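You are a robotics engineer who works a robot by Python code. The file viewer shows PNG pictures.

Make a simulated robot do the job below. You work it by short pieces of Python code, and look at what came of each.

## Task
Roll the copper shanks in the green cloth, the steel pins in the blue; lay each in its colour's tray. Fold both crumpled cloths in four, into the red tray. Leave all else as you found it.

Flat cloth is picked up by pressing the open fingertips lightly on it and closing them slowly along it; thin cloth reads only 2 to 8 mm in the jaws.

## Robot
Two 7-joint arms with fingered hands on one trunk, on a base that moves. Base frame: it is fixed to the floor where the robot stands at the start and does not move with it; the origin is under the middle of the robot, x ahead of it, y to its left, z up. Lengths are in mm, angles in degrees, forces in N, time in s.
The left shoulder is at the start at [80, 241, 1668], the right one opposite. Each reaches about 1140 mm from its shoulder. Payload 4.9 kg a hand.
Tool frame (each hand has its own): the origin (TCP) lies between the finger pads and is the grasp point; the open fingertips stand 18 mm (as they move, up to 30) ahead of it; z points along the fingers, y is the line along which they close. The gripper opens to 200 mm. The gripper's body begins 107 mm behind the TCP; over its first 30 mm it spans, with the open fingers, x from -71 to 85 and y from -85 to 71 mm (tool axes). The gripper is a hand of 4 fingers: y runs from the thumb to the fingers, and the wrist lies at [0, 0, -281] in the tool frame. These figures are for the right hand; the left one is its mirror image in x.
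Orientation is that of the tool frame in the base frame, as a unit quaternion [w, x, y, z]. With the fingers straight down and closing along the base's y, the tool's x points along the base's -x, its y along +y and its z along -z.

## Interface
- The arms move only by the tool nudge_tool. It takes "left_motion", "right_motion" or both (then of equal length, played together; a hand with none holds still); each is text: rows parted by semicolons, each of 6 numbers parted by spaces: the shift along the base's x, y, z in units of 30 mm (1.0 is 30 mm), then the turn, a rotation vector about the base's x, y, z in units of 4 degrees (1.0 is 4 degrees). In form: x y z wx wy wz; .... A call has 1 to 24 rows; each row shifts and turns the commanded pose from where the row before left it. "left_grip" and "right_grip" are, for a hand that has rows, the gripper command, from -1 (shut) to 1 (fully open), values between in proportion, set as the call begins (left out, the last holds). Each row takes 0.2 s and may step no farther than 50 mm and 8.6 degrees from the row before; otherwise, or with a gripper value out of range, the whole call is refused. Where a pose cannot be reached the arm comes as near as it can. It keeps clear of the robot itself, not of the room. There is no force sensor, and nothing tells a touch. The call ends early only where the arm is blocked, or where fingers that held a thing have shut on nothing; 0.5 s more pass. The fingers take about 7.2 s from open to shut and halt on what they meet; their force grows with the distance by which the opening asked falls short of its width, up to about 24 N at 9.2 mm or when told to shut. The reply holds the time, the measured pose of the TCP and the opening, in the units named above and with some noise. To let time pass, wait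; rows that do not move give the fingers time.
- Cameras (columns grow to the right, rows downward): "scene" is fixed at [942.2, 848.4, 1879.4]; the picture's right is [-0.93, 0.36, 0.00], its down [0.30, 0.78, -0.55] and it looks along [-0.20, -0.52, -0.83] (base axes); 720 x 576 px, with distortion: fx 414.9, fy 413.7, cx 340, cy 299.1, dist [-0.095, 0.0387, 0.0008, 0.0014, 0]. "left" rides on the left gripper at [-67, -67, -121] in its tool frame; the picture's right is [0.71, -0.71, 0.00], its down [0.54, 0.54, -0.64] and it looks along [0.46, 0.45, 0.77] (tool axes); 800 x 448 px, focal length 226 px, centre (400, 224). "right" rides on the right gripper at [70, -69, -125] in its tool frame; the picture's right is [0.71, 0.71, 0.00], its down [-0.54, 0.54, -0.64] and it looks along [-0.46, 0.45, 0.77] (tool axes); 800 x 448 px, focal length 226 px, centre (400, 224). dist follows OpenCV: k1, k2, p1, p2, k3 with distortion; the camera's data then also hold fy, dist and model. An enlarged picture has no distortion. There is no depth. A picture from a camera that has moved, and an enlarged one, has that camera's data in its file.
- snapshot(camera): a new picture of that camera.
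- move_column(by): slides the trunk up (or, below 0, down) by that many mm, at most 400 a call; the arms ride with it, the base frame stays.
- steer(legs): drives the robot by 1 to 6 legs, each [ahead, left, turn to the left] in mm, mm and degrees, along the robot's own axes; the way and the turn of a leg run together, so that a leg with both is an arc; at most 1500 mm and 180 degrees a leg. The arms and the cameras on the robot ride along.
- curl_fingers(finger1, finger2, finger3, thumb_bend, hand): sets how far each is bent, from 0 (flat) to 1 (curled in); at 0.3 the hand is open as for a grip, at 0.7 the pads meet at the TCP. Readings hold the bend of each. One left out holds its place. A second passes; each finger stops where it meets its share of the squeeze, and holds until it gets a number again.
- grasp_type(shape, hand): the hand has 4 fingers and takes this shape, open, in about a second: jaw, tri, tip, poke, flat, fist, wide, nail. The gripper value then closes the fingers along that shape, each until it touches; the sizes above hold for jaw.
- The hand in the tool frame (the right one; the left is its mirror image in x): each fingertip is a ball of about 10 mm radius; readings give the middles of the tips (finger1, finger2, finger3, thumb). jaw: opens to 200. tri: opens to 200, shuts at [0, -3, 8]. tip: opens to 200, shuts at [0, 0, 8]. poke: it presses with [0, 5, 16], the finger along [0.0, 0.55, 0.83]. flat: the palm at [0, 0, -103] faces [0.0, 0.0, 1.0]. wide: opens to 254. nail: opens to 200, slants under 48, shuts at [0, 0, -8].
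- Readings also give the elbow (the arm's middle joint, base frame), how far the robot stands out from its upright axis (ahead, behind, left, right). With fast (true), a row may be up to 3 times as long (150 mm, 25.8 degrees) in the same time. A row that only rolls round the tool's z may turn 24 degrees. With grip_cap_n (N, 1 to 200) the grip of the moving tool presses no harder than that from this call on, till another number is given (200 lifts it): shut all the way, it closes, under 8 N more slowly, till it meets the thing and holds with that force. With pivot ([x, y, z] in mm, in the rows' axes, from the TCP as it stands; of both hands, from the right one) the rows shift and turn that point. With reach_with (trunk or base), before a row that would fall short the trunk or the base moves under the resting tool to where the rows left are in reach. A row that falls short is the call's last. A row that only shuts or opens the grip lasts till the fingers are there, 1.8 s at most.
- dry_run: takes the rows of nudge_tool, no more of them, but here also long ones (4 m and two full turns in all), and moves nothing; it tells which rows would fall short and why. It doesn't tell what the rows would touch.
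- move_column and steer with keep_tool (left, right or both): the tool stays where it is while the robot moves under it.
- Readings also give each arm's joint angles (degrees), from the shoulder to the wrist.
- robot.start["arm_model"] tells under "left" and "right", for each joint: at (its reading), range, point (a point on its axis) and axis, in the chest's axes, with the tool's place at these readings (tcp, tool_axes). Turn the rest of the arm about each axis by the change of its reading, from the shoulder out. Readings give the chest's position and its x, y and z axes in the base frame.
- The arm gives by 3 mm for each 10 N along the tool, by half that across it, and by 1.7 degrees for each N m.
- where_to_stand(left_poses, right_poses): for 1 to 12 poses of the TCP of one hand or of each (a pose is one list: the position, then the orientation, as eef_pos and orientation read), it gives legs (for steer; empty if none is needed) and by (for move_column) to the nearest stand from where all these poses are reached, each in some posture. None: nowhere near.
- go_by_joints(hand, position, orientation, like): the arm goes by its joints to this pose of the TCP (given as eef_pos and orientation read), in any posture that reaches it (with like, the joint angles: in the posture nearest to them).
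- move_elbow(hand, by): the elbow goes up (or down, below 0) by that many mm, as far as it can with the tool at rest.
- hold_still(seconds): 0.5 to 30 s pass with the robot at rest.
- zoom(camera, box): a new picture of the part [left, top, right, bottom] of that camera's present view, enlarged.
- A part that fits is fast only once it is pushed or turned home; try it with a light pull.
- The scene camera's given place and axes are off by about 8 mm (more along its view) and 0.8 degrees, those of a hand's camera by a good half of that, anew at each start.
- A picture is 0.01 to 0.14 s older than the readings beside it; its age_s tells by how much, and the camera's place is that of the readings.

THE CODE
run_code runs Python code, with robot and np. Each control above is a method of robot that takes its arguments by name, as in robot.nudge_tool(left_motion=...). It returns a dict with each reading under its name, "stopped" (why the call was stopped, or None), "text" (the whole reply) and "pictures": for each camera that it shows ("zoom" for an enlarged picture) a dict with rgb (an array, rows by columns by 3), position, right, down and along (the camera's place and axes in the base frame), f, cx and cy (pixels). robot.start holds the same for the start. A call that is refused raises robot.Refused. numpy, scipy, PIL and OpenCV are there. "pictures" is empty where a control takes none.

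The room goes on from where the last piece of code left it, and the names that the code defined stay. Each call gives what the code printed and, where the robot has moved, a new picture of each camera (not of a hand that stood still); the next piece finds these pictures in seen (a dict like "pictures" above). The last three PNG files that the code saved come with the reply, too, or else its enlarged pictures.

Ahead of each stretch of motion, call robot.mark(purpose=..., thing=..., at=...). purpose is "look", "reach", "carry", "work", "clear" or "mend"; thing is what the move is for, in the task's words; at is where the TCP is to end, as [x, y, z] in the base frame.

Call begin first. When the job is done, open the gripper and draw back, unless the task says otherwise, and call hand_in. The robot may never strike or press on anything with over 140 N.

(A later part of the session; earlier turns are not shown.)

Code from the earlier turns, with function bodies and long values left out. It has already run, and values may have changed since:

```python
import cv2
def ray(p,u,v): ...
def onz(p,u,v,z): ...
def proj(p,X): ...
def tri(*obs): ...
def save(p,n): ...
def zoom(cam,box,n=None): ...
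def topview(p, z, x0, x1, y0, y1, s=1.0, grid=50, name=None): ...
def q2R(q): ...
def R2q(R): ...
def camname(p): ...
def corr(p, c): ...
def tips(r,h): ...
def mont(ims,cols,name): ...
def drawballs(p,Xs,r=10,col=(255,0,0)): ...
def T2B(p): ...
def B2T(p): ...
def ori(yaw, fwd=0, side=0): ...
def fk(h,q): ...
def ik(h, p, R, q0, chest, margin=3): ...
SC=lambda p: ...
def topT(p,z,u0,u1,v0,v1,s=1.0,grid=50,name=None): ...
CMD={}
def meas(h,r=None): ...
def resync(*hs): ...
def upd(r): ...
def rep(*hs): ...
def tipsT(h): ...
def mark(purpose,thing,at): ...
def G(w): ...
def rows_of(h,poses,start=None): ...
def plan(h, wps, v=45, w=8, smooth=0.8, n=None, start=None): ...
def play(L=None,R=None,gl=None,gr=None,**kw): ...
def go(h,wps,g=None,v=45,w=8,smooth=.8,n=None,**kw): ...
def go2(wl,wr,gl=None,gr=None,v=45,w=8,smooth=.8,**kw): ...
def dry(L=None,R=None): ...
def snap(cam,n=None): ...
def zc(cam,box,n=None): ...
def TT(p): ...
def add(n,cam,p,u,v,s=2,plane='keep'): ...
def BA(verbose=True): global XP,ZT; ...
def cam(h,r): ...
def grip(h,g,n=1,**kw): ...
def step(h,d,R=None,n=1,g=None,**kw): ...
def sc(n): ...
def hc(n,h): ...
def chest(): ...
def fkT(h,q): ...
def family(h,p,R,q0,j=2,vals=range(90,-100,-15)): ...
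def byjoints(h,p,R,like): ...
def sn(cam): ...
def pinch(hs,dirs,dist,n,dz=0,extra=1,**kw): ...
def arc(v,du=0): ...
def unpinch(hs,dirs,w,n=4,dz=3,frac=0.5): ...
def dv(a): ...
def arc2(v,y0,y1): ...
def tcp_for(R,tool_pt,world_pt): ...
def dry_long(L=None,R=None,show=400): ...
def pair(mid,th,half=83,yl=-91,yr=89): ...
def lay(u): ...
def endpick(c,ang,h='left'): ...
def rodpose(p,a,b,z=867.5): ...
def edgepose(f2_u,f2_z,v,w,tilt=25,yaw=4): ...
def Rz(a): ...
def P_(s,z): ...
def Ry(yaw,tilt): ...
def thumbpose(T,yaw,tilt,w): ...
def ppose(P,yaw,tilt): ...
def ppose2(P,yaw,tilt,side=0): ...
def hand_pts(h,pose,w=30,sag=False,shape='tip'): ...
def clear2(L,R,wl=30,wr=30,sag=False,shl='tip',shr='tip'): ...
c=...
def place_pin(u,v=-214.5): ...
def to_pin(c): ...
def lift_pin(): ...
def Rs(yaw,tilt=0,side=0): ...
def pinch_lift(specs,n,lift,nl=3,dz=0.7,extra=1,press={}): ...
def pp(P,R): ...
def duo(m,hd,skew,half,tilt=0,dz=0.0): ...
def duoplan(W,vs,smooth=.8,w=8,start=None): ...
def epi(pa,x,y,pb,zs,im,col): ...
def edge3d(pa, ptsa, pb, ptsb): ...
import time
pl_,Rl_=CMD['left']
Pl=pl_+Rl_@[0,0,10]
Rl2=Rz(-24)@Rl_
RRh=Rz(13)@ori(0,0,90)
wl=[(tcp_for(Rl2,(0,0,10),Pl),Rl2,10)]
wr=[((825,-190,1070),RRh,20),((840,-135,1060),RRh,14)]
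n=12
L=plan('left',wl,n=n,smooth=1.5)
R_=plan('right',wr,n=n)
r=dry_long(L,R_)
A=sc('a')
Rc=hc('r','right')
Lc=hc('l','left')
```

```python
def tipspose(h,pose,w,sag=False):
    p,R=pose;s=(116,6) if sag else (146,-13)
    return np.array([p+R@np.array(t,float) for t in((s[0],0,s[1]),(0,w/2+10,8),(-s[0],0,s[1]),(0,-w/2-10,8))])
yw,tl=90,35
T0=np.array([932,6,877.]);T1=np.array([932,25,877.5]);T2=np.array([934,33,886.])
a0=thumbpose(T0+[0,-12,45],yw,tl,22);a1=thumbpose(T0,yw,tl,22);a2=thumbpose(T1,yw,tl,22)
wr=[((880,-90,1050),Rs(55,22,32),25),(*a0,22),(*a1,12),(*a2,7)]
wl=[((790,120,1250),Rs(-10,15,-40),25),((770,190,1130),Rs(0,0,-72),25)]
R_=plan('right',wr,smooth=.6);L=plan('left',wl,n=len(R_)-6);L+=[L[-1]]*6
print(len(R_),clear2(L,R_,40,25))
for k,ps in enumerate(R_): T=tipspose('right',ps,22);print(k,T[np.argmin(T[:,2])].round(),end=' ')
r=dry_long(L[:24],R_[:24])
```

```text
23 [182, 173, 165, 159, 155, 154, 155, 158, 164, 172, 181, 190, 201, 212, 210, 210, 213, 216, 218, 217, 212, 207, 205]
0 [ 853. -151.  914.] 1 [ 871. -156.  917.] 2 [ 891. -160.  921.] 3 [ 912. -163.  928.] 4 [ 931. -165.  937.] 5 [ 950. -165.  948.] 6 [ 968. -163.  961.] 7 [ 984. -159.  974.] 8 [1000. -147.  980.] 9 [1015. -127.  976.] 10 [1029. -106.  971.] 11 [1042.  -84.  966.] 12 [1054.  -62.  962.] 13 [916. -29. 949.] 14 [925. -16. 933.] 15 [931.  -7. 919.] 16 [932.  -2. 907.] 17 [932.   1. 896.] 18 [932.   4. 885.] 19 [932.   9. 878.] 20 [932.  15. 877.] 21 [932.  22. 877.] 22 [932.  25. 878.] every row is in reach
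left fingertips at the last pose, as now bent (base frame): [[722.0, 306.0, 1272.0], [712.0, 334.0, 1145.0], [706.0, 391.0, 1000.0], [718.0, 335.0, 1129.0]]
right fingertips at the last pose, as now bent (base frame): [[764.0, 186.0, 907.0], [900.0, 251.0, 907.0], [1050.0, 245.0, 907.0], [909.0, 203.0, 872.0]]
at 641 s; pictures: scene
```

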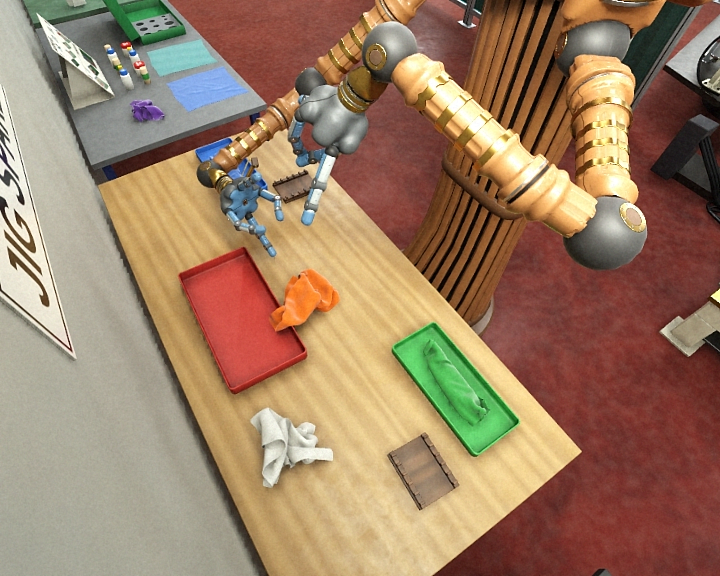

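```python
import inspect, time
print(len(L),len(R_),T0,T1,T2,yw,tl)
print(CMD)
p=sn('scene')
save(p['rgb'],'s.png') if False else None
```

```text
23 23 [932.   6. 877.] [932.   25.  877.5] [934.  33. 886.] 90 35
{'left': (array([ 801.43230835,   16.79646803, 1345.        ]), array([[ 0.45403715,  0.81894444,  0.35097046],
       [ 0.85603244, -0.29171061, -0.42674745],
       [-0.24710065,  0.4942013 , -0.83349046]])), 'right': (array([ 840., -135., 1060.]), array([[-2.66302784e-16,  9.74370065e-01, -2.24951054e-01],
       [ 1.66404448e-16,  2.24951054e-01,  9.74370065e-01],
       [ 1.00000000e+00,  2.22044605e-16, -2.22044605e-16]]))}
at 641 s; pictures: none, as the robot has not moved
```

```python
p=sc('s.png')
c=proj(p,np.array([880,0,880.]))
print(c)
c=np.array(c).ravel()
z=zoom('scene',[int(c[0]-75),int(c[1]-60),int(c[0]+75),int(c[1]+60)],'z.png')
hr=hc('r.png','right')
```

```text
Traceback (most recent call last):
  File "code177", line 2, in <module>
    p=sc('s.png')
  File "code21", line 3, in sc
    def sc(n): return TT(corr(Z[n],CAL['scene']))
                              ~^^^
KeyError: 's.png'
at 641 s; pictures: none, as the robot has not moved
```

```python
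p=sn('scene'); save(p,'s.png')
c=proj(p,np.array([880,0,880.]))[0]
print(c)
zoom('scene',[c[0]-75,c[1]-60,c[0]+75,c[1]+60],'z1')
pr=sn('right'); save(pr,'r.png')
```

```text
[285.80871408 300.74648933]
at 641 s; pictures: s.png.png, z1.png, r.png.png
```

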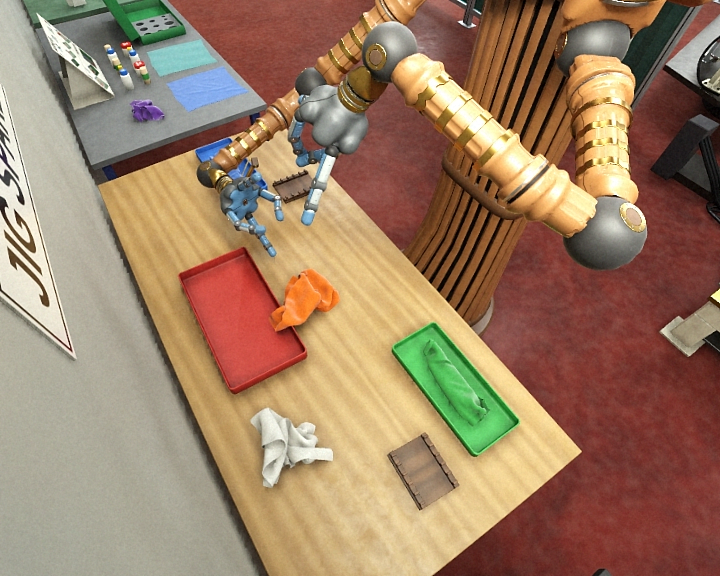

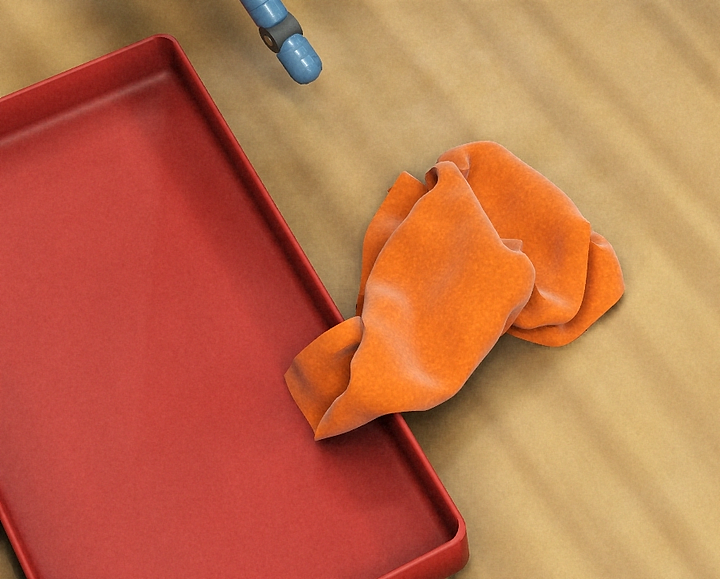

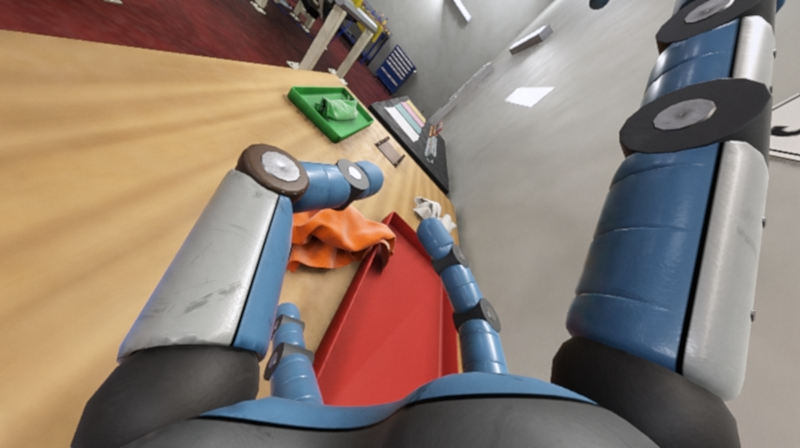

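```python
for k in [0,5,10,14,16,18,20,22]:
    print(k,R_[k][0].round(), tipspose('right',R_[k],22).round().tolist())
mark('mend','orange cloth corner',R_[-1][0])
r=play(L,R_,gl=G(40),gr=G(22),grip_cap_n=10)
rep('left','right'); print(tipsT('right'))
zoom('scene',[c[0]-55,c[1]-35,c[0]+35,c[1]+37],'z1')
zoom('right',[250,100,550,268],'z2')
```

```text
0 [ 842. -132. 1059.] [[839.0, -139.0, 1206.0], [861.0, -119.0, 1060.0], [853.0, -151.0, 914.0], [820.0, -130.0, 1058.0]]
5 [ 867. -105. 1053.] [[792.0, -64.0, 1173.0], [881.0, -87.0, 1055.0], [950.0, -165.0, 948.0], [848.0, -110.0, 1042.0]]
10 [ 897.  -58. 1013.] [[770.0, -24.0, 1077.0], [905.0, -37.0, 1017.0], [1029.0, -106.0, 971.0], [887.0, -69.0, 997.0]]
14 [926.  -4. 952.] [[781.0, -4.0, 971.0], [928.0, 18.0, 957.0], [1072.0, -18.0, 954.0], [925.0, -16.0, 933.0]]
16 [932.  10. 926.] [[786.0, 3.0, 937.0], [932.0, 32.0, 931.0], [1078.0, 3.0, 937.0], [932.0, -2.0, 907.0]]
18 [932.  17. 904.] [[786.0, 9.0, 914.0], [932.0, 39.0, 909.0], [1078.0, 9.0, 914.0], [932.0, 4.0, 885.0]]
20 [932.  28. 896.] [[786.0, 21.0, 907.0], [932.0, 50.0, 901.0], [1078.0, 21.0, 907.0], [932.0, 15.0, 877.0]]
22 [932.  38. 896.] [[786.0, 30.0, 907.0], [932.0, 59.0, 902.0], [1078.0, 30.0, 907.0], [932.0, 25.0, 878.0]]
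left p [ 769.1  189.1 1130.2] err [-0.9 -0.9  0.2] rot err [ 0.1 -0.1 -0.1] w 41.0 tip q [76, 44, -78, 90, 114, -86, 10]
   tips [[-145.6, 0.4, -12.6], [-0.4, 29.2, 7.9], [144.5, 0.6, -11.8], [-0.2, -30.9, 7.5]] bend [0.0, 0.62, 0.0, 0.62]
right p [932.1  38.5 895.1] err [ 0.1  0.8 -1. ] rot err [0.  0.4 0. ] w 22.2 tip q [12, 55, -79, 49, 90, -56, -66]
   tips [[145.2, -0.8, -12.1], [-0.2, 20.7, 7.8], [-145.8, 0.1, -13.0], [0.1, -20.3, 8.3]] bend [0.0, 0.66, 0.0, 0.65]
[[ 786.95427284   30.79952984  905.67086523]
 [ 932.30786083   59.88451706  900.58972618]
 [1077.95516759   31.13541749  904.67767289]
 [ 931.8362449    26.59457921  876.65444644]]
at 646 s; pictures: scene, right, left, z1.png, z2.png
```

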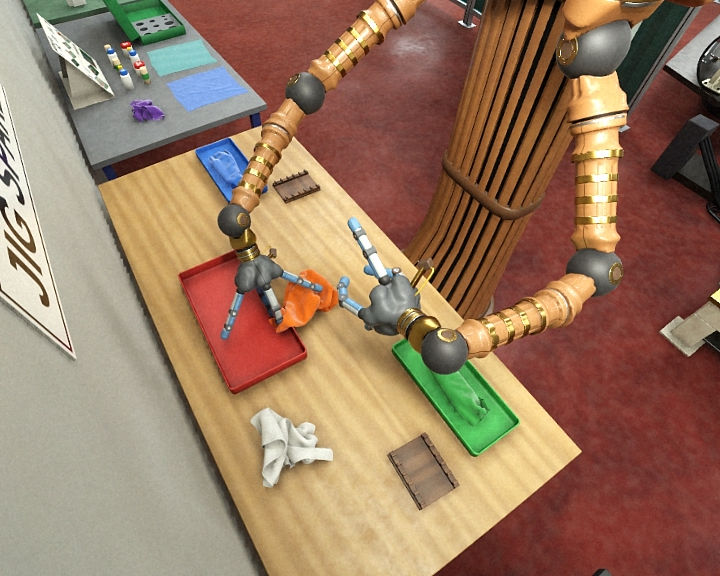

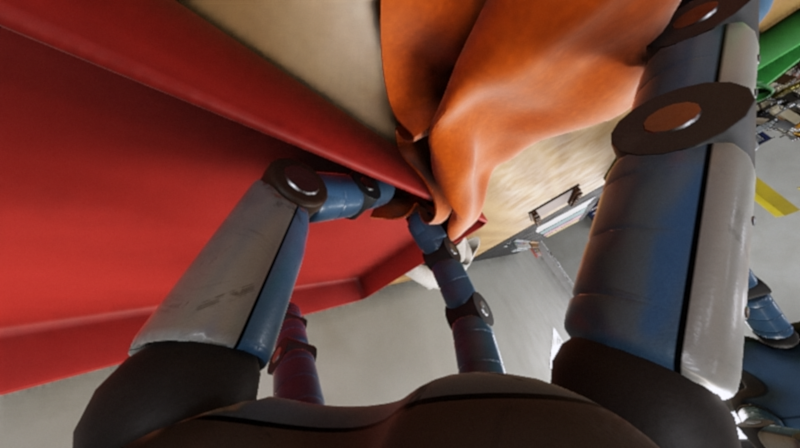

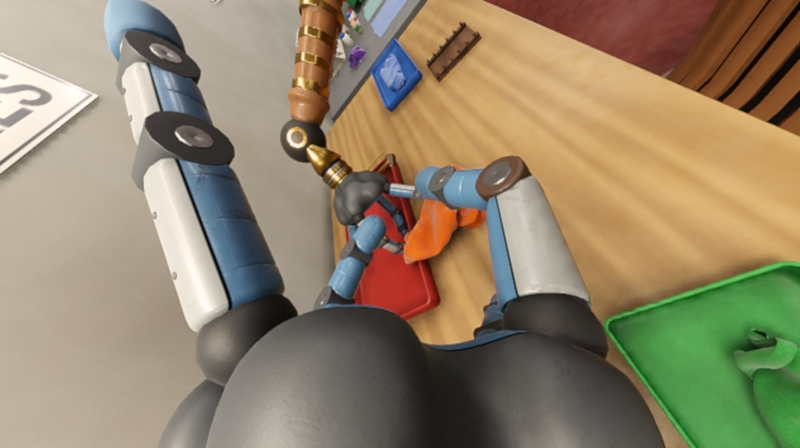

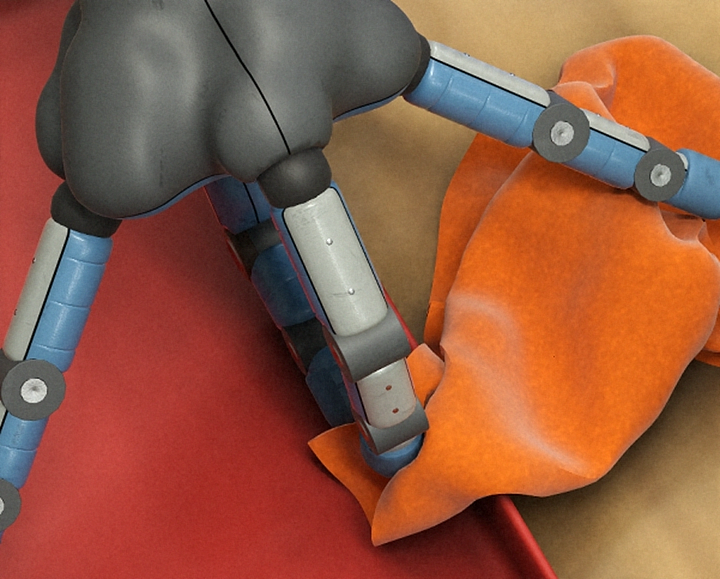

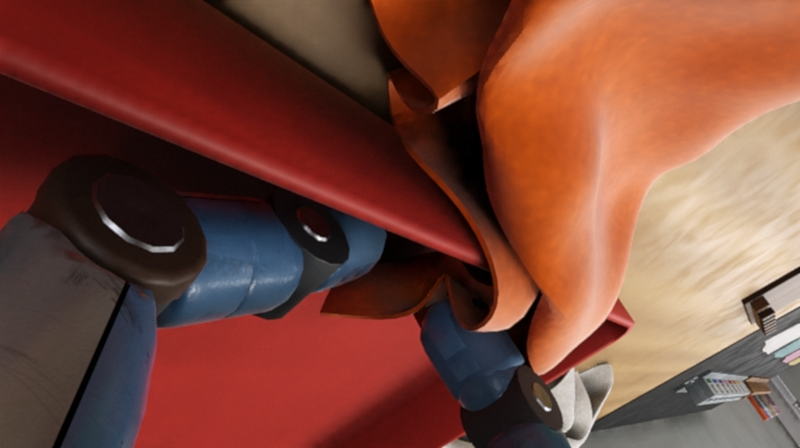

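```python
ps=sc('z1'); pr=hc('z2','right')
print(tri((ps,308,441),(pr,323,312)))
T=tipsT('right')
im=drawballs(pr,[T[1],T[3]]); im2=drawballs(ps,[T[1],T[3]])
for (x,y) in [(330,431),(355,423),(340,480),(372,520),(375,545),(415,345)]:
    epi(ps,x,y,pr,[865,875,885,895,905],im,(255,255,0))
save(im,'a'); 
zoom('right',[350,160,470,260],'z3')
cl=proj(sn('left'),np.array([932,40,885.]))[0]; print(cl)
zoom('left',[cl[0]-50,cl[1]-28,cl[0]+50,cl[1]+28],'z4')
```

```text
(array([952.2,  33.6, 883.8]), [0.0, 0.0])
[407.96445186 243.38677179]
at 646 s; pictures: a.png, z3.png, z4.png
```

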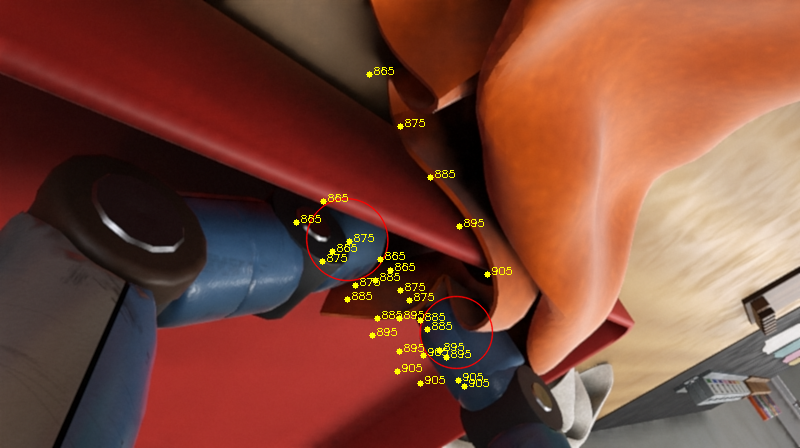

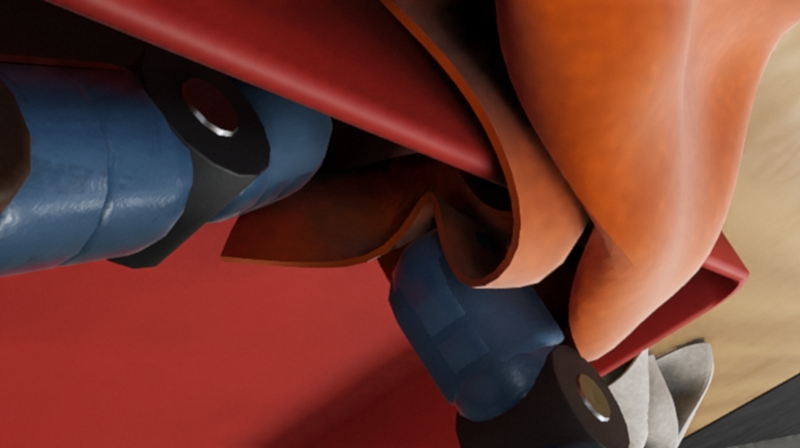

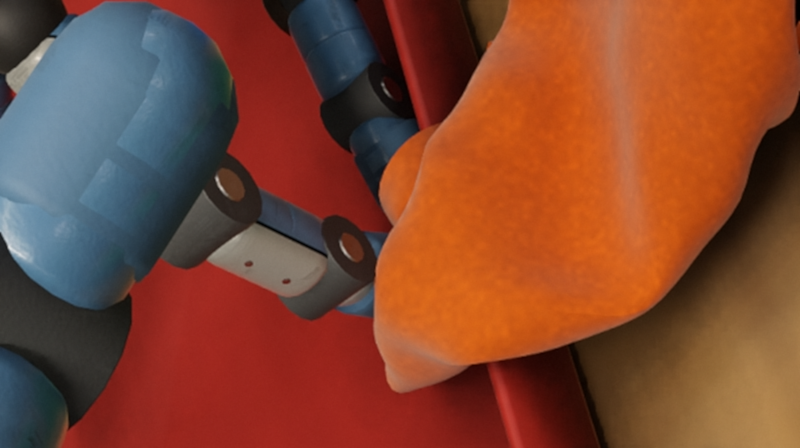

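```python
p3=hc('z3','right')
edge3d(ps,[(308,441),(320,435),(333,429),(345,425),(355,423)],p3,[(222,258),(280,263),(340,266),(375,258),(400,236),(420,205),(432,197)])
print('edge2')
edge3d(ps,[(308,441),(318,455),(330,470),(345,488),(360,505),(372,520)],p3,[(222,258),(232,230),(245,212),(300,180),(360,165),(410,152)])
print(tri((ps,415,345),(p3,490,283)))
```

```text
(308, 441) [229. 259.] (array([952.2,  34. , 884.4]), [0.0, 0.0])
(320, 435) [260. 261.] (array([948.1,  35.8, 887.4]), [0.0, 0.0])
(333, 429) [296. 264.] (array([943.7,  37.9, 890.6]), [0.0, 0.0])
(345, 425) [329. 265.] (array([939.8,  40.3, 893.2]), [0.0, 0.0])
(355, 423) [353. 263.] (array([936.7,  42.2, 894.6]), [0.0, 0.0])
edge2
(308, 441) [224. 253.] (array([952.2,  33.3, 883.4]), [0.0, 0.0])
(318, 455) [234. 227.] (array([951. ,  37.2, 878.4]), [0.0, 0.0])
(330, 470) [252. 208.] (array([949.6,  42.6, 874.6]), [0.0, 0.0])
(345, 488) [279. 192.] (array([947.9,  49.8, 871.1]), [0.1, 0.1])
(360, 505) [304. 179.] (array([946.1,  56.8, 868.1]), [0.1, 0.1])
(372, 520) [327. 173.] (array([945. ,  63.4, 866.3]), [0.0, 0.0])
(array([911.5,  35. , 913.2]), [3.7, 3.7])
at 646 s; pictures: none, as the robot has not moved
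```

```python
p0,Rr=CMD['right']
pf,_=thumbpose(np.array([937,39.5,878.]),90,35,2); print(p0,pf)
d=pf-p0
fr=[(0.5,0.15),(0.9,0.35),(1,0.6),(1,0.85),(1,1),(1,1),(1,1)]
R_=[(p0+np.array([d[0]*a,d[1]*a,d[2]*b]),Rr) for a,b in fr]
R_+=[(pf+np.array(x),Rr) for x in[(0,0,6),(-1,-1,18),(-3,-3,36),(-6,-6,55)]]
mark('mend','orange cloth corner',R_[-1][0])
r=play(None,R_,gr=-1,grip_cap_n=10)
rep('right')
zoom('scene',[c[0]-55,c[1]-40,c[0]+35,c[1]+32],'z1')
zoom('right',[330,150,490,270],'z2')
```

```text
[932.          37.61358144 896.09832152] [937.          43.922061   890.86255715]
right p [930.7  37.4 945.8] err [-0.3 -0.5 -0.1] rot err [-0.   0.  -0.1] w 0.0 tip q [16, 58, -82, 58, 88, -58, -59]
   tips [[126.8, -0.3, 2.2], [0.8, 9.5, 13.0], [-120.2, -0.3, 5.2], [0.2, -8.3, 10.5]] bend [0.17, 0.66, 0.23, 0.7]
at 649 s; pictures: scene, right, z1.png, z2.png
```

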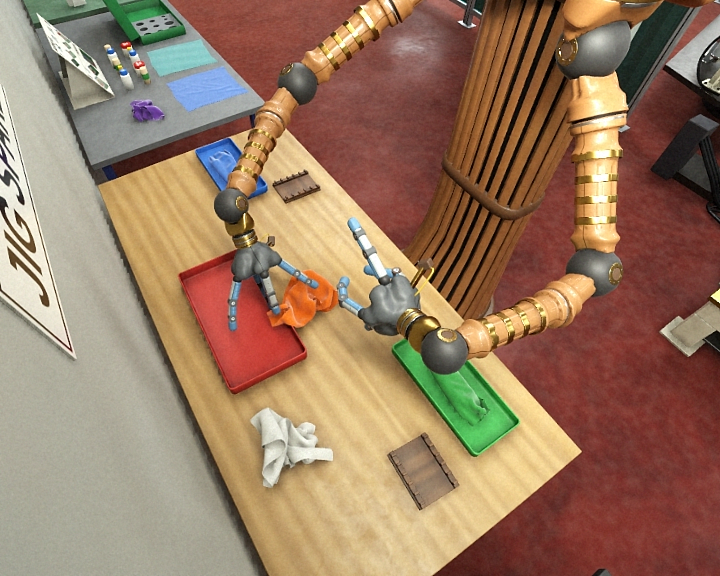

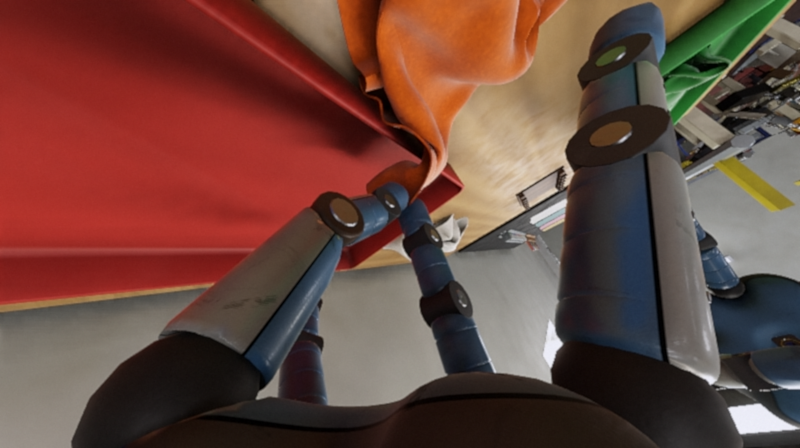

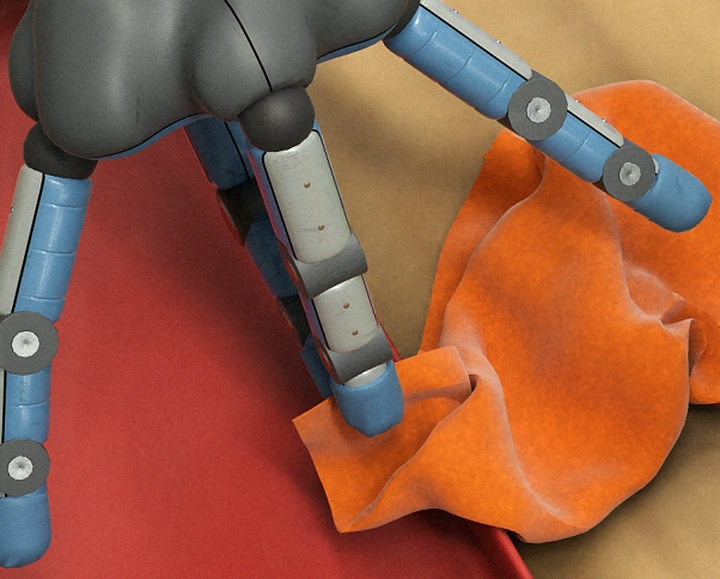

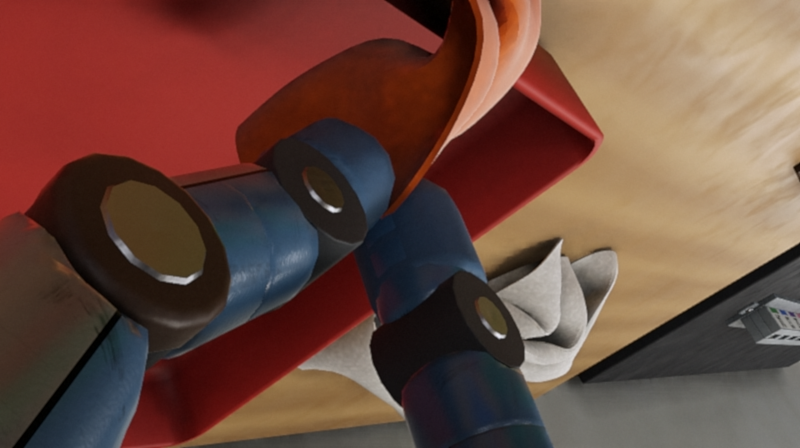

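```python
ps=sc('z1'); pr=hc('z2','right'); T=tipsT('right'); C=(T[1]+T[3])/2; print(T,C)
im=drawballs(pr,[T[1],T[3]]); im2=drawballs(ps,[T[1],T[3]])
for p_,i_ in((pr,im),(ps,im2)):
    q=proj(p_,C)[0]; cv2.circle(i_,(int(q[0]),int(q[1])),3,(0,255,0),-1)
for (x,y) in [(293,420),(330,398),(402,360),(430,352),(455,347)]:
    epi(ps,x,y,pr,[925,935,945,955],im,(255,255,0))
save(im,'a');save(im2,'b')
edge3d(ps,[(402,360),(415,356),(430,352),(455,347)],pr,[(385,217),(410,190),(440,150),(462,100),(478,50),(478,0)])
```

```text
[[ 803.93797341   38.67138526  943.84186546]
 [ 929.96572267   52.64053894  940.59391796]
 [1050.94059549   39.89745979  941.35159867]
 [ 930.53264731   36.62121442  932.43856151]] [930.24918499  44.63087668 936.51623974]
(402, 360) [437. 154.] (array([912.3,  40.9, 938.6]), [0.0, 0.0])
(415, 356) [451. 124.] (array([907.3,  40.3, 936.2]), [0.0, 0.0])
(430, 352) [465.  89.] (array([901.7,  39.5, 933.1]), [0.0, 0.0])
(455, 347) [478.   3.] (array([891.5,  36.3, 923.8]), [0.0, 0.0])
at 649 s; pictures: a.png, b.png
```

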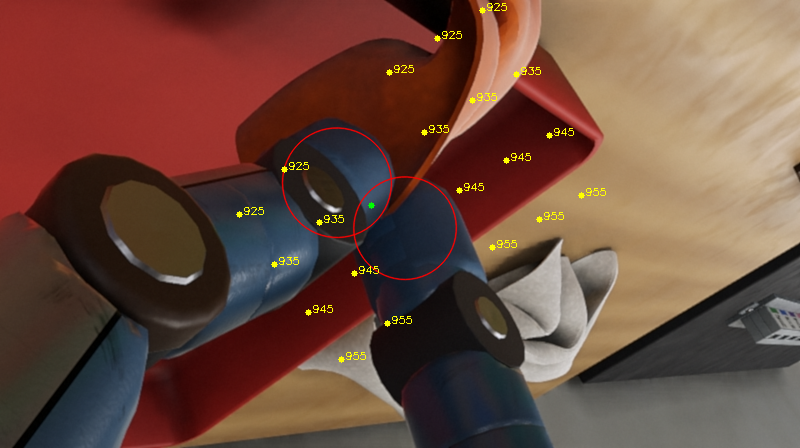

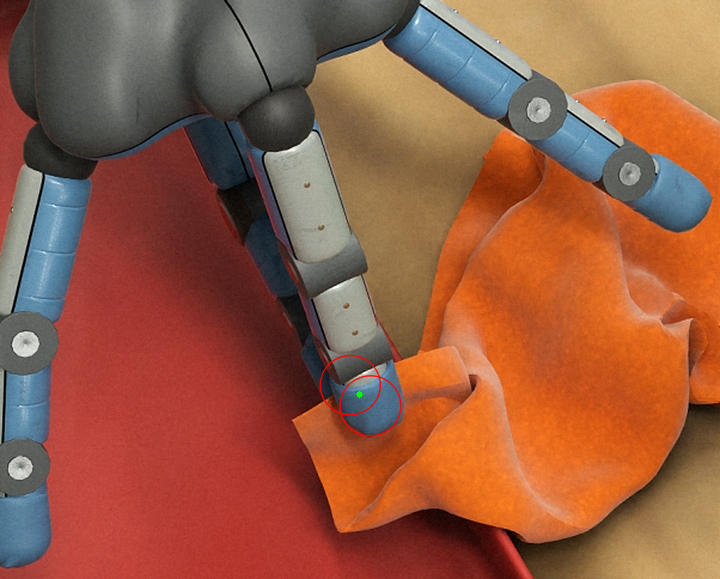

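```python
R_=plan('right',[((895,25,1020),Ry(80,33),25),((835,-10,1190),Ry(40,28),35),((800,-80,1345),Ry(0,25),30)],w=7,smooth=1.0)
print(len(R_)); print(dry_long(None,R_))
print(np.round(clear2([CMD['left']]*len(R_),R_,wl=40,wr=2,sag=True)))
```

```text
17
every row is in reach
right fingertips at the last pose, as now bent (base frame): [[775.0, 205.0, 1344.0], [813.0, 85.0, 1337.0], [826.0, -33.0, 1340.0], [797.0, 80.0, 1333.0]]
{'stopped': None, 'text': 'every row is in reach\nright fingertips at the last pose, as now bent (base frame): [[775.0, 205.0, 1344.0], [813.0, 85.0, 1337.0], [826.0, -33.0, 1340.0], [797.0, 80.0, 1333.0]]', 'every row is in reach': '', 'right fingertips at the last pose, as now bent (base frame)': [[775.0, 205.0, 1344.0], [813.0, 85.0, 1337.0], [826.0, -33.0, 1340.0], [797.0, 80.0, 1333.0]], 'pictures': {}}
[171 163 155 148 136 117 100  89  84  67  54  53  62  81 102 120 131]
at 649 s; pictures: scene
```

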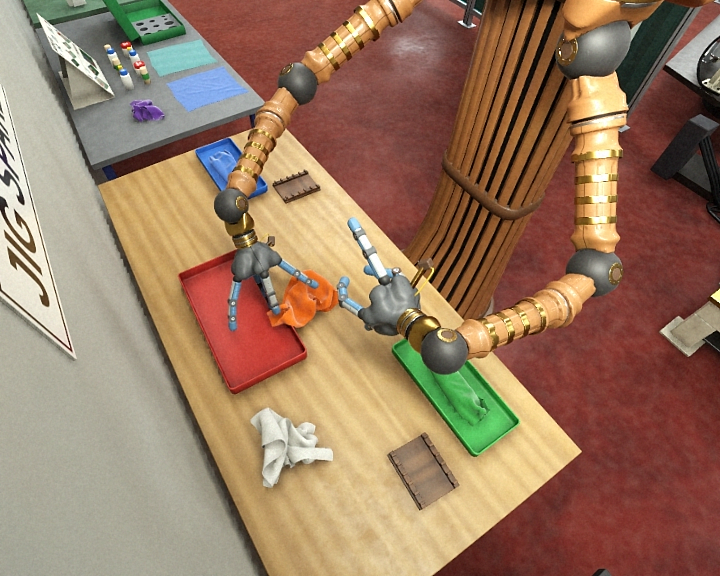

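```python
mark('work','orange cloth',R_[-1][0])
r=play(None,R_)
rep('right')
p=sn('scene'); c=proj(p,np.array([800,-80,1130.]))[0]; print(c)
zoom('scene',[c[0]-90,c[1]-72,c[0]+90,c[1]+72],'z1')
pl=sn('left'); save(pl,'l')
```

```text
right p [ 799.7  -81.1 1345.1] err [-0.3 -1.1  0.1] rot err [0.  0.1 0.1] w 0.0 tip q [29, 90, -77, 119, 70, -101, 85]
   tips [[126.8, -0.3, 2.2], [-0.4, 10.7, 13.9], [-115.4, 0.2, 5.8], [0.5, -4.4, 9.3]] bend [0.17, 0.65, 0.26, 0.7]
[288.99356551 209.67621711]
at 654 s; pictures: scene, right, z1.png, l.png
```

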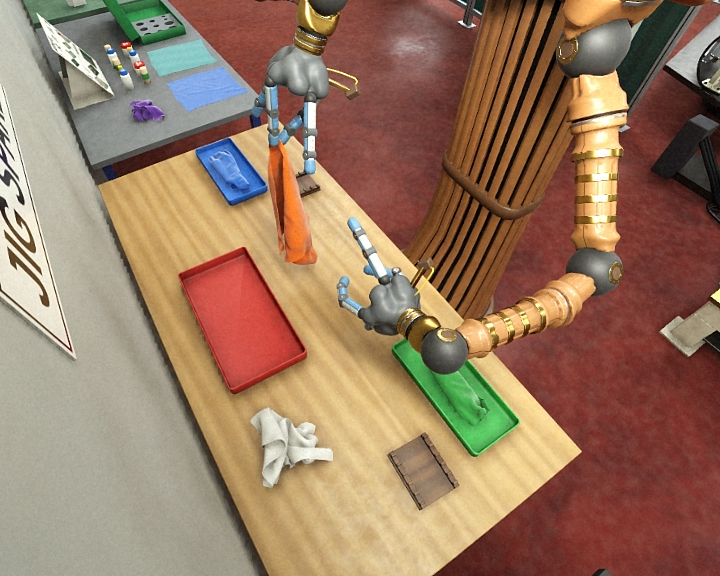

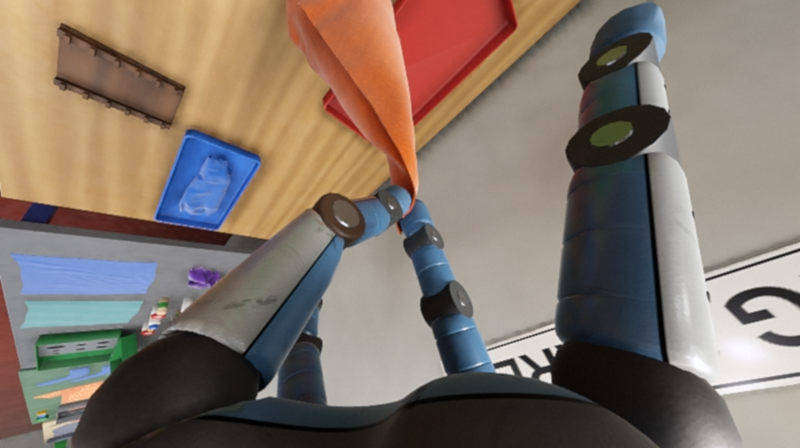

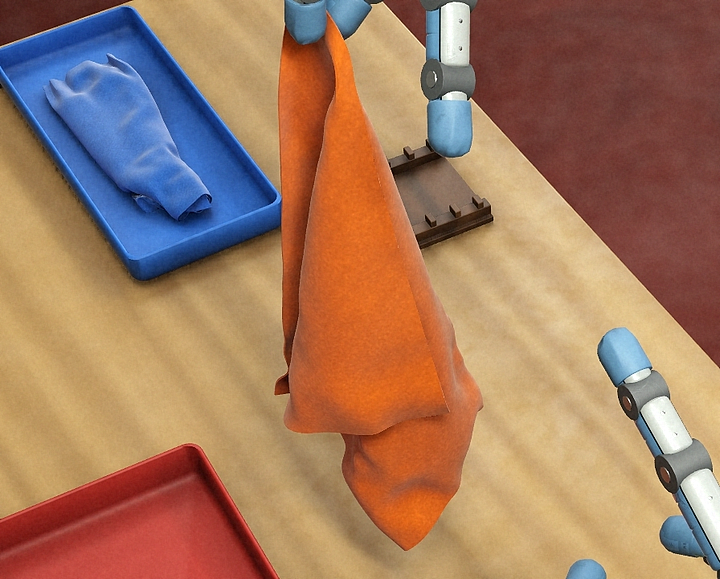

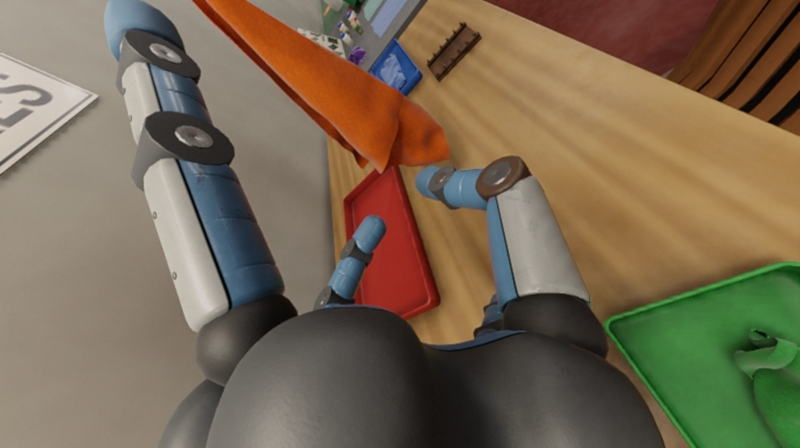

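```python
r=robot.snapshot(camera='left'); print(r['text'][:1500])
zoom('left',[320,60,480,190],'z2')
p=sn('scene')
zoom('scene',[c[0]-15,c[1]-10,c[0]+45,c[1]+50],'z3')
zoom('right',[350,165,450,245],'z4')
```

```text
taken
at 660 s; pictures: z2.png, z3.png, z4.png
```

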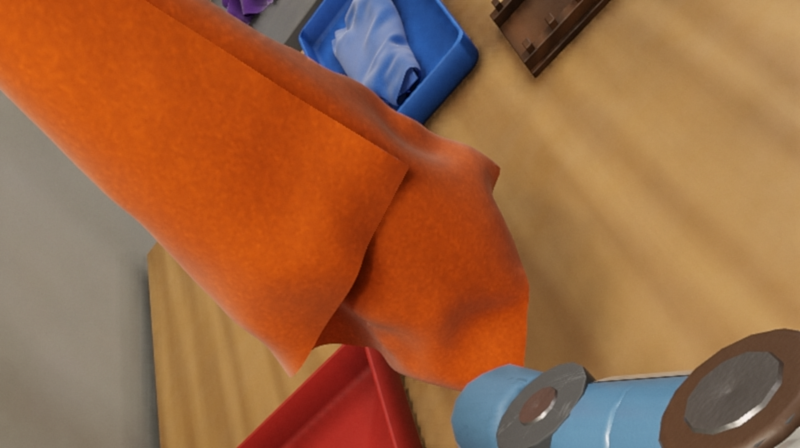

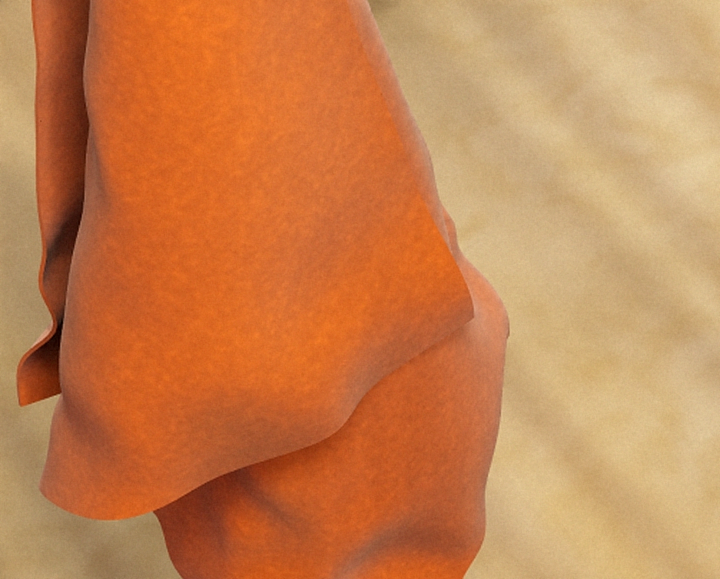

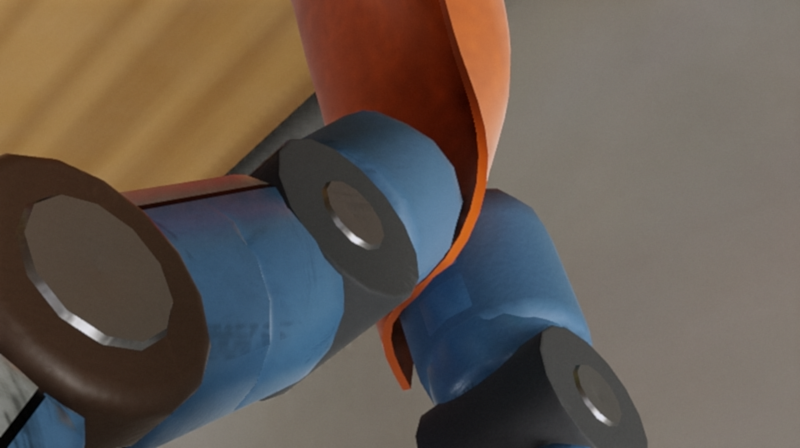

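```python
zoom('left',[320,60,480,190],'z2')
zoom('scene',[c[0]-15,c[1]-10,c[0]+45,c[1]+50],'z3')
pr=sn('right'); save(pr,'r')
```

```text
at 661 s; pictures: z2.png, z3.png, r.png
```

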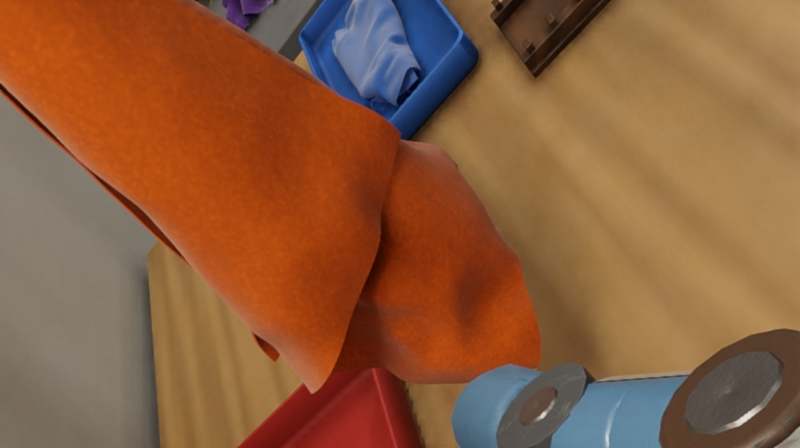

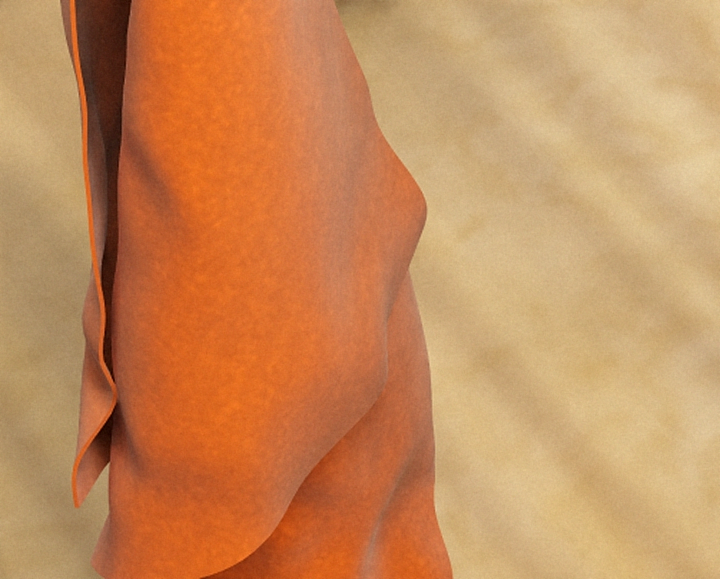

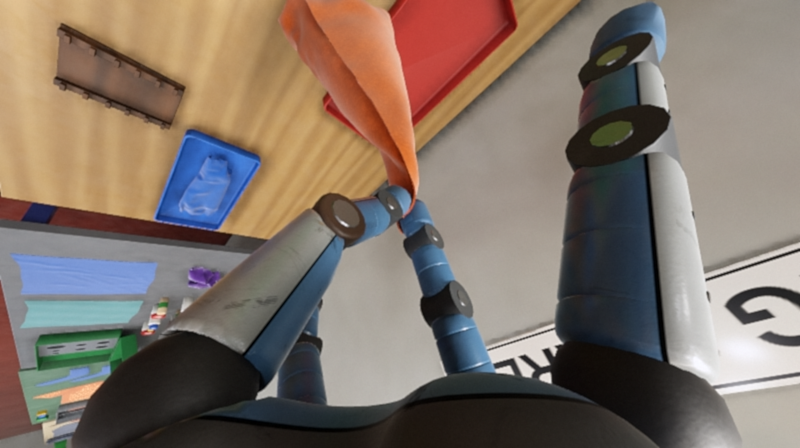

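```python
r=upd(robot.hold_still(seconds=4)); rep('right')
ims=[]
for k in range(6):
    ims.append(zoom('scene',[c[0]-20,c[1]-10,c[0]+45,c[1]+60])['rgb'][::2,::2]); time.sleep(0.2)
mont(ims,3,'m')
```

```text
right p [ 799.7  -81.  1345.1] err [-0.3 -1.   0.1] rot err [0.  0.1 0.1] w 0.0 tip q [29, 90, -77, 119, 70, -101, 85]
   tips [[126.8, -0.3, 2.2], [-0.4, 10.7, 13.9], [-115.4, 0.2, 5.8], [0.5, -4.4, 9.3]] bend [0.17, 0.65, 0.26, 0.7]
at 666 s; pictures: scene, m.png
```

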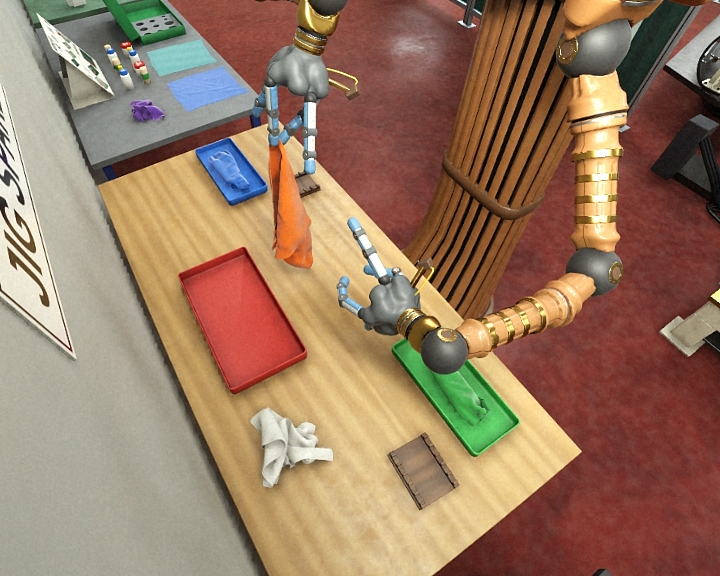

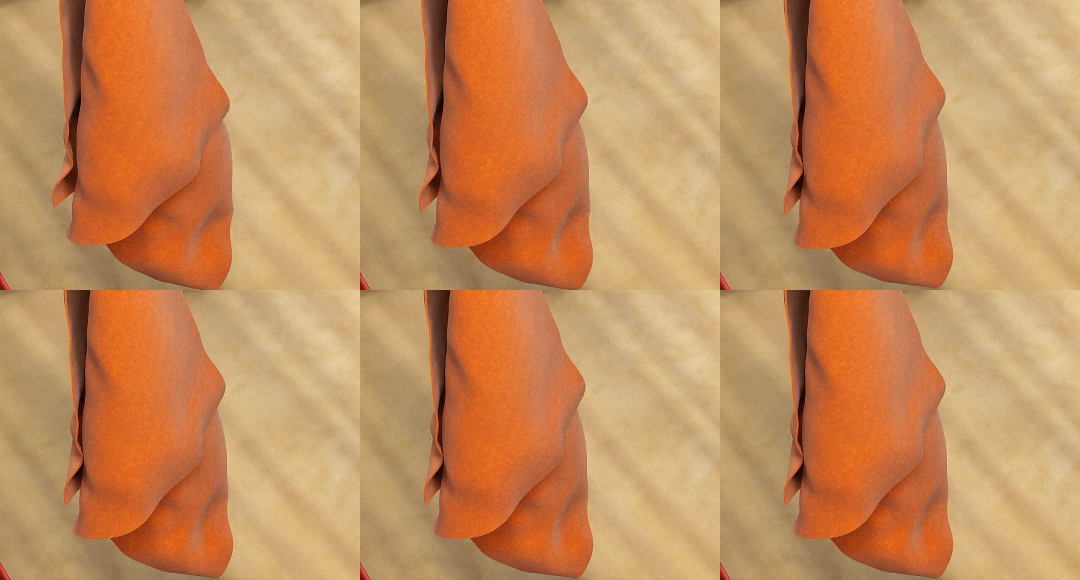

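```python
ims=[]
for k in range(9):
    robot.hold_still(seconds=0.5)
    ims.append(zoom('scene',[c[0]-25,c[1]-10,c[0]+40,c[1]+60])['rgb'][::2,::2])
mont(ims,3,'m')
zoom('left',[320,60,480,190],'z2')
zoom('scene',[c[0]-30,c[1]-10,c[0]+40,c[1]+50],'z3')
```

```text
at 671 s; pictures: scene, m.png, z2.png, z3.png
```

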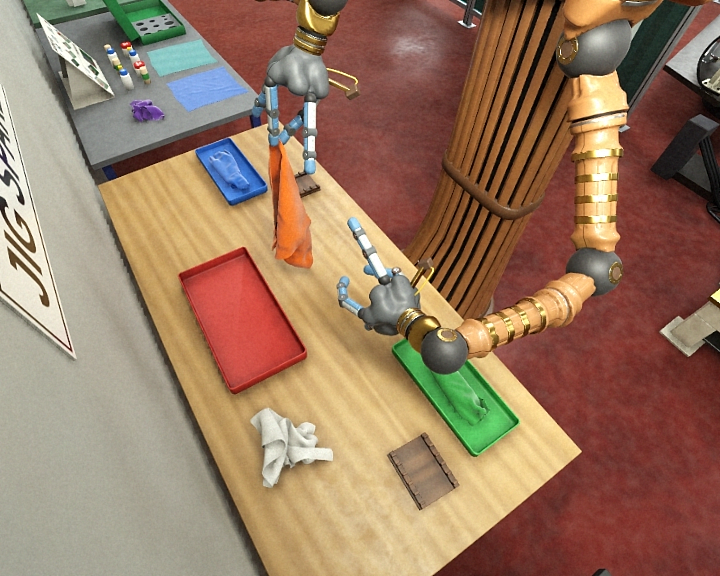

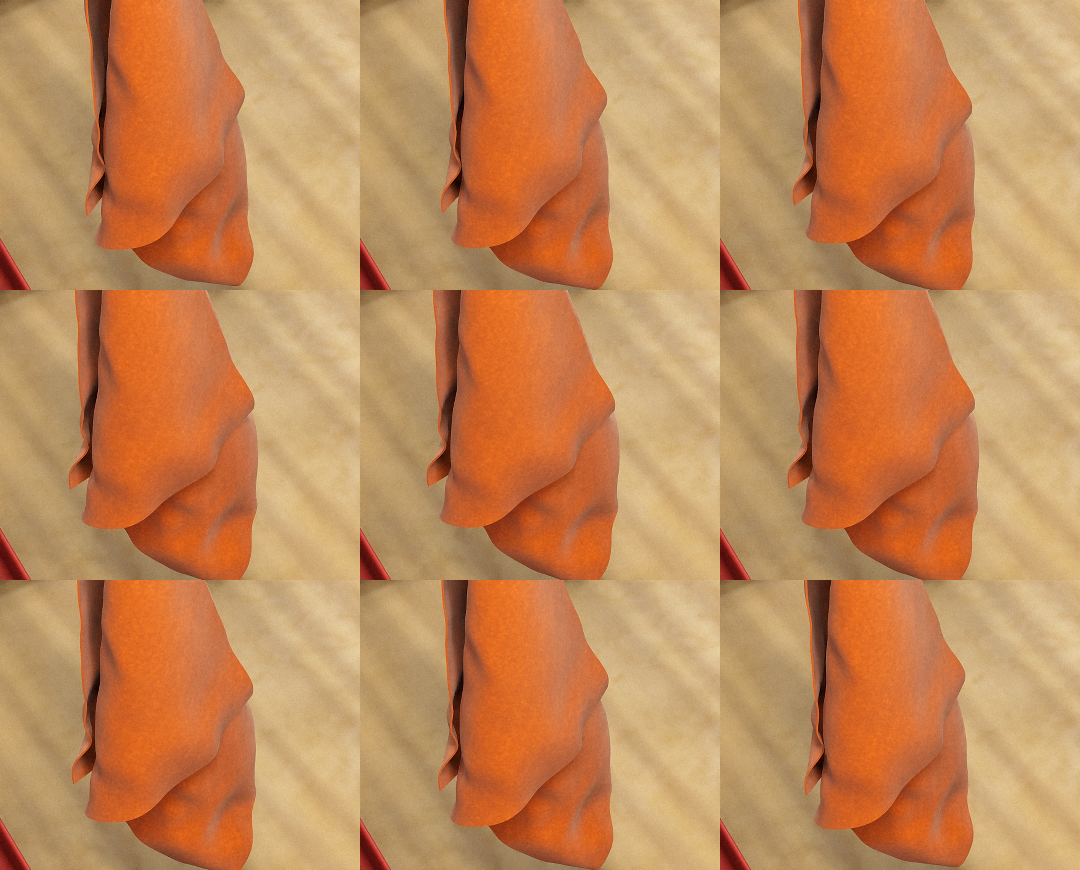

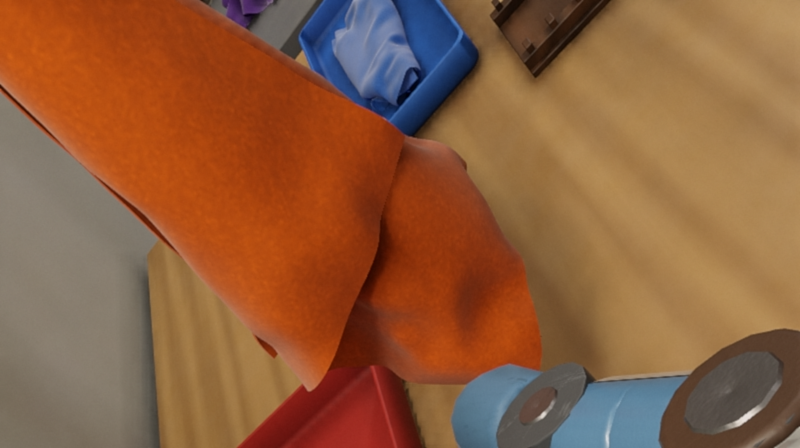

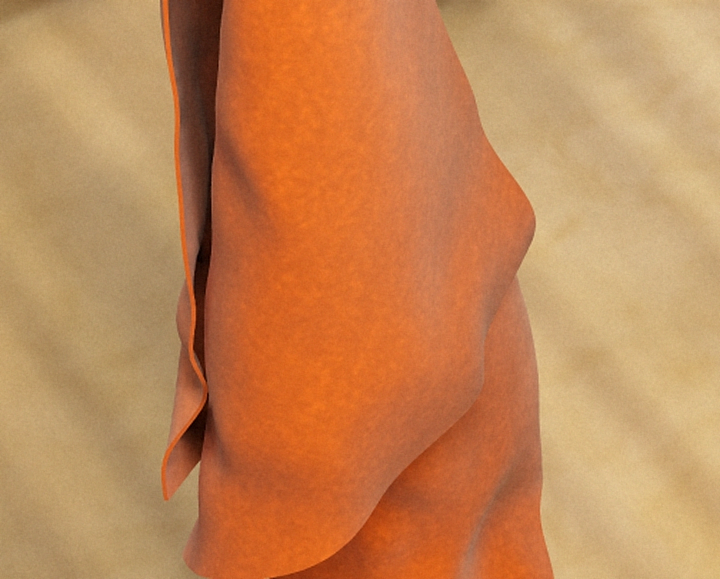

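```python
ps=sc('z3'); pl=hc('z2','left')
print('G',tri((ps,166,499),(pl,275,360)))
print('bulge',tri((ps,184,565),(pl,308,388)))
print('F?',tri((ps,535,222),(pl,403,135)))
print('pinch',(tipsT('right')[1]+tipsT('right')[3])/2)
zoom('left',[355,135,405,185],'z4')
zoom('scene',[c[0]-22,c[1]+15,c[0]+8,c[1]+50],'z5')
im=pl['rgb'].copy()
for (x,y) in [(166,499),(170,445),(205,395),(192,335),(185,270),(176,150)]:
    epi(ps,x,y,pl,[1020,1040,1060,1080,1100,1140,1180],im,(0,255,255))
save(im,'a')
```

```text
G (array([ 873. ,  -52.7, 1042. ]), [0.7, 0.7])
bulge (array([ 873.7,  -47. , 1019.3]), [1.1, 1.1])
F? (array([ 747.8,  -67.4, 1066.1]), [2.6, 2.6])
pinch [ 807.42117497  -80.89101962 1335.90093069]
at 671 s; pictures: z4.png, z5.png, a.png
```

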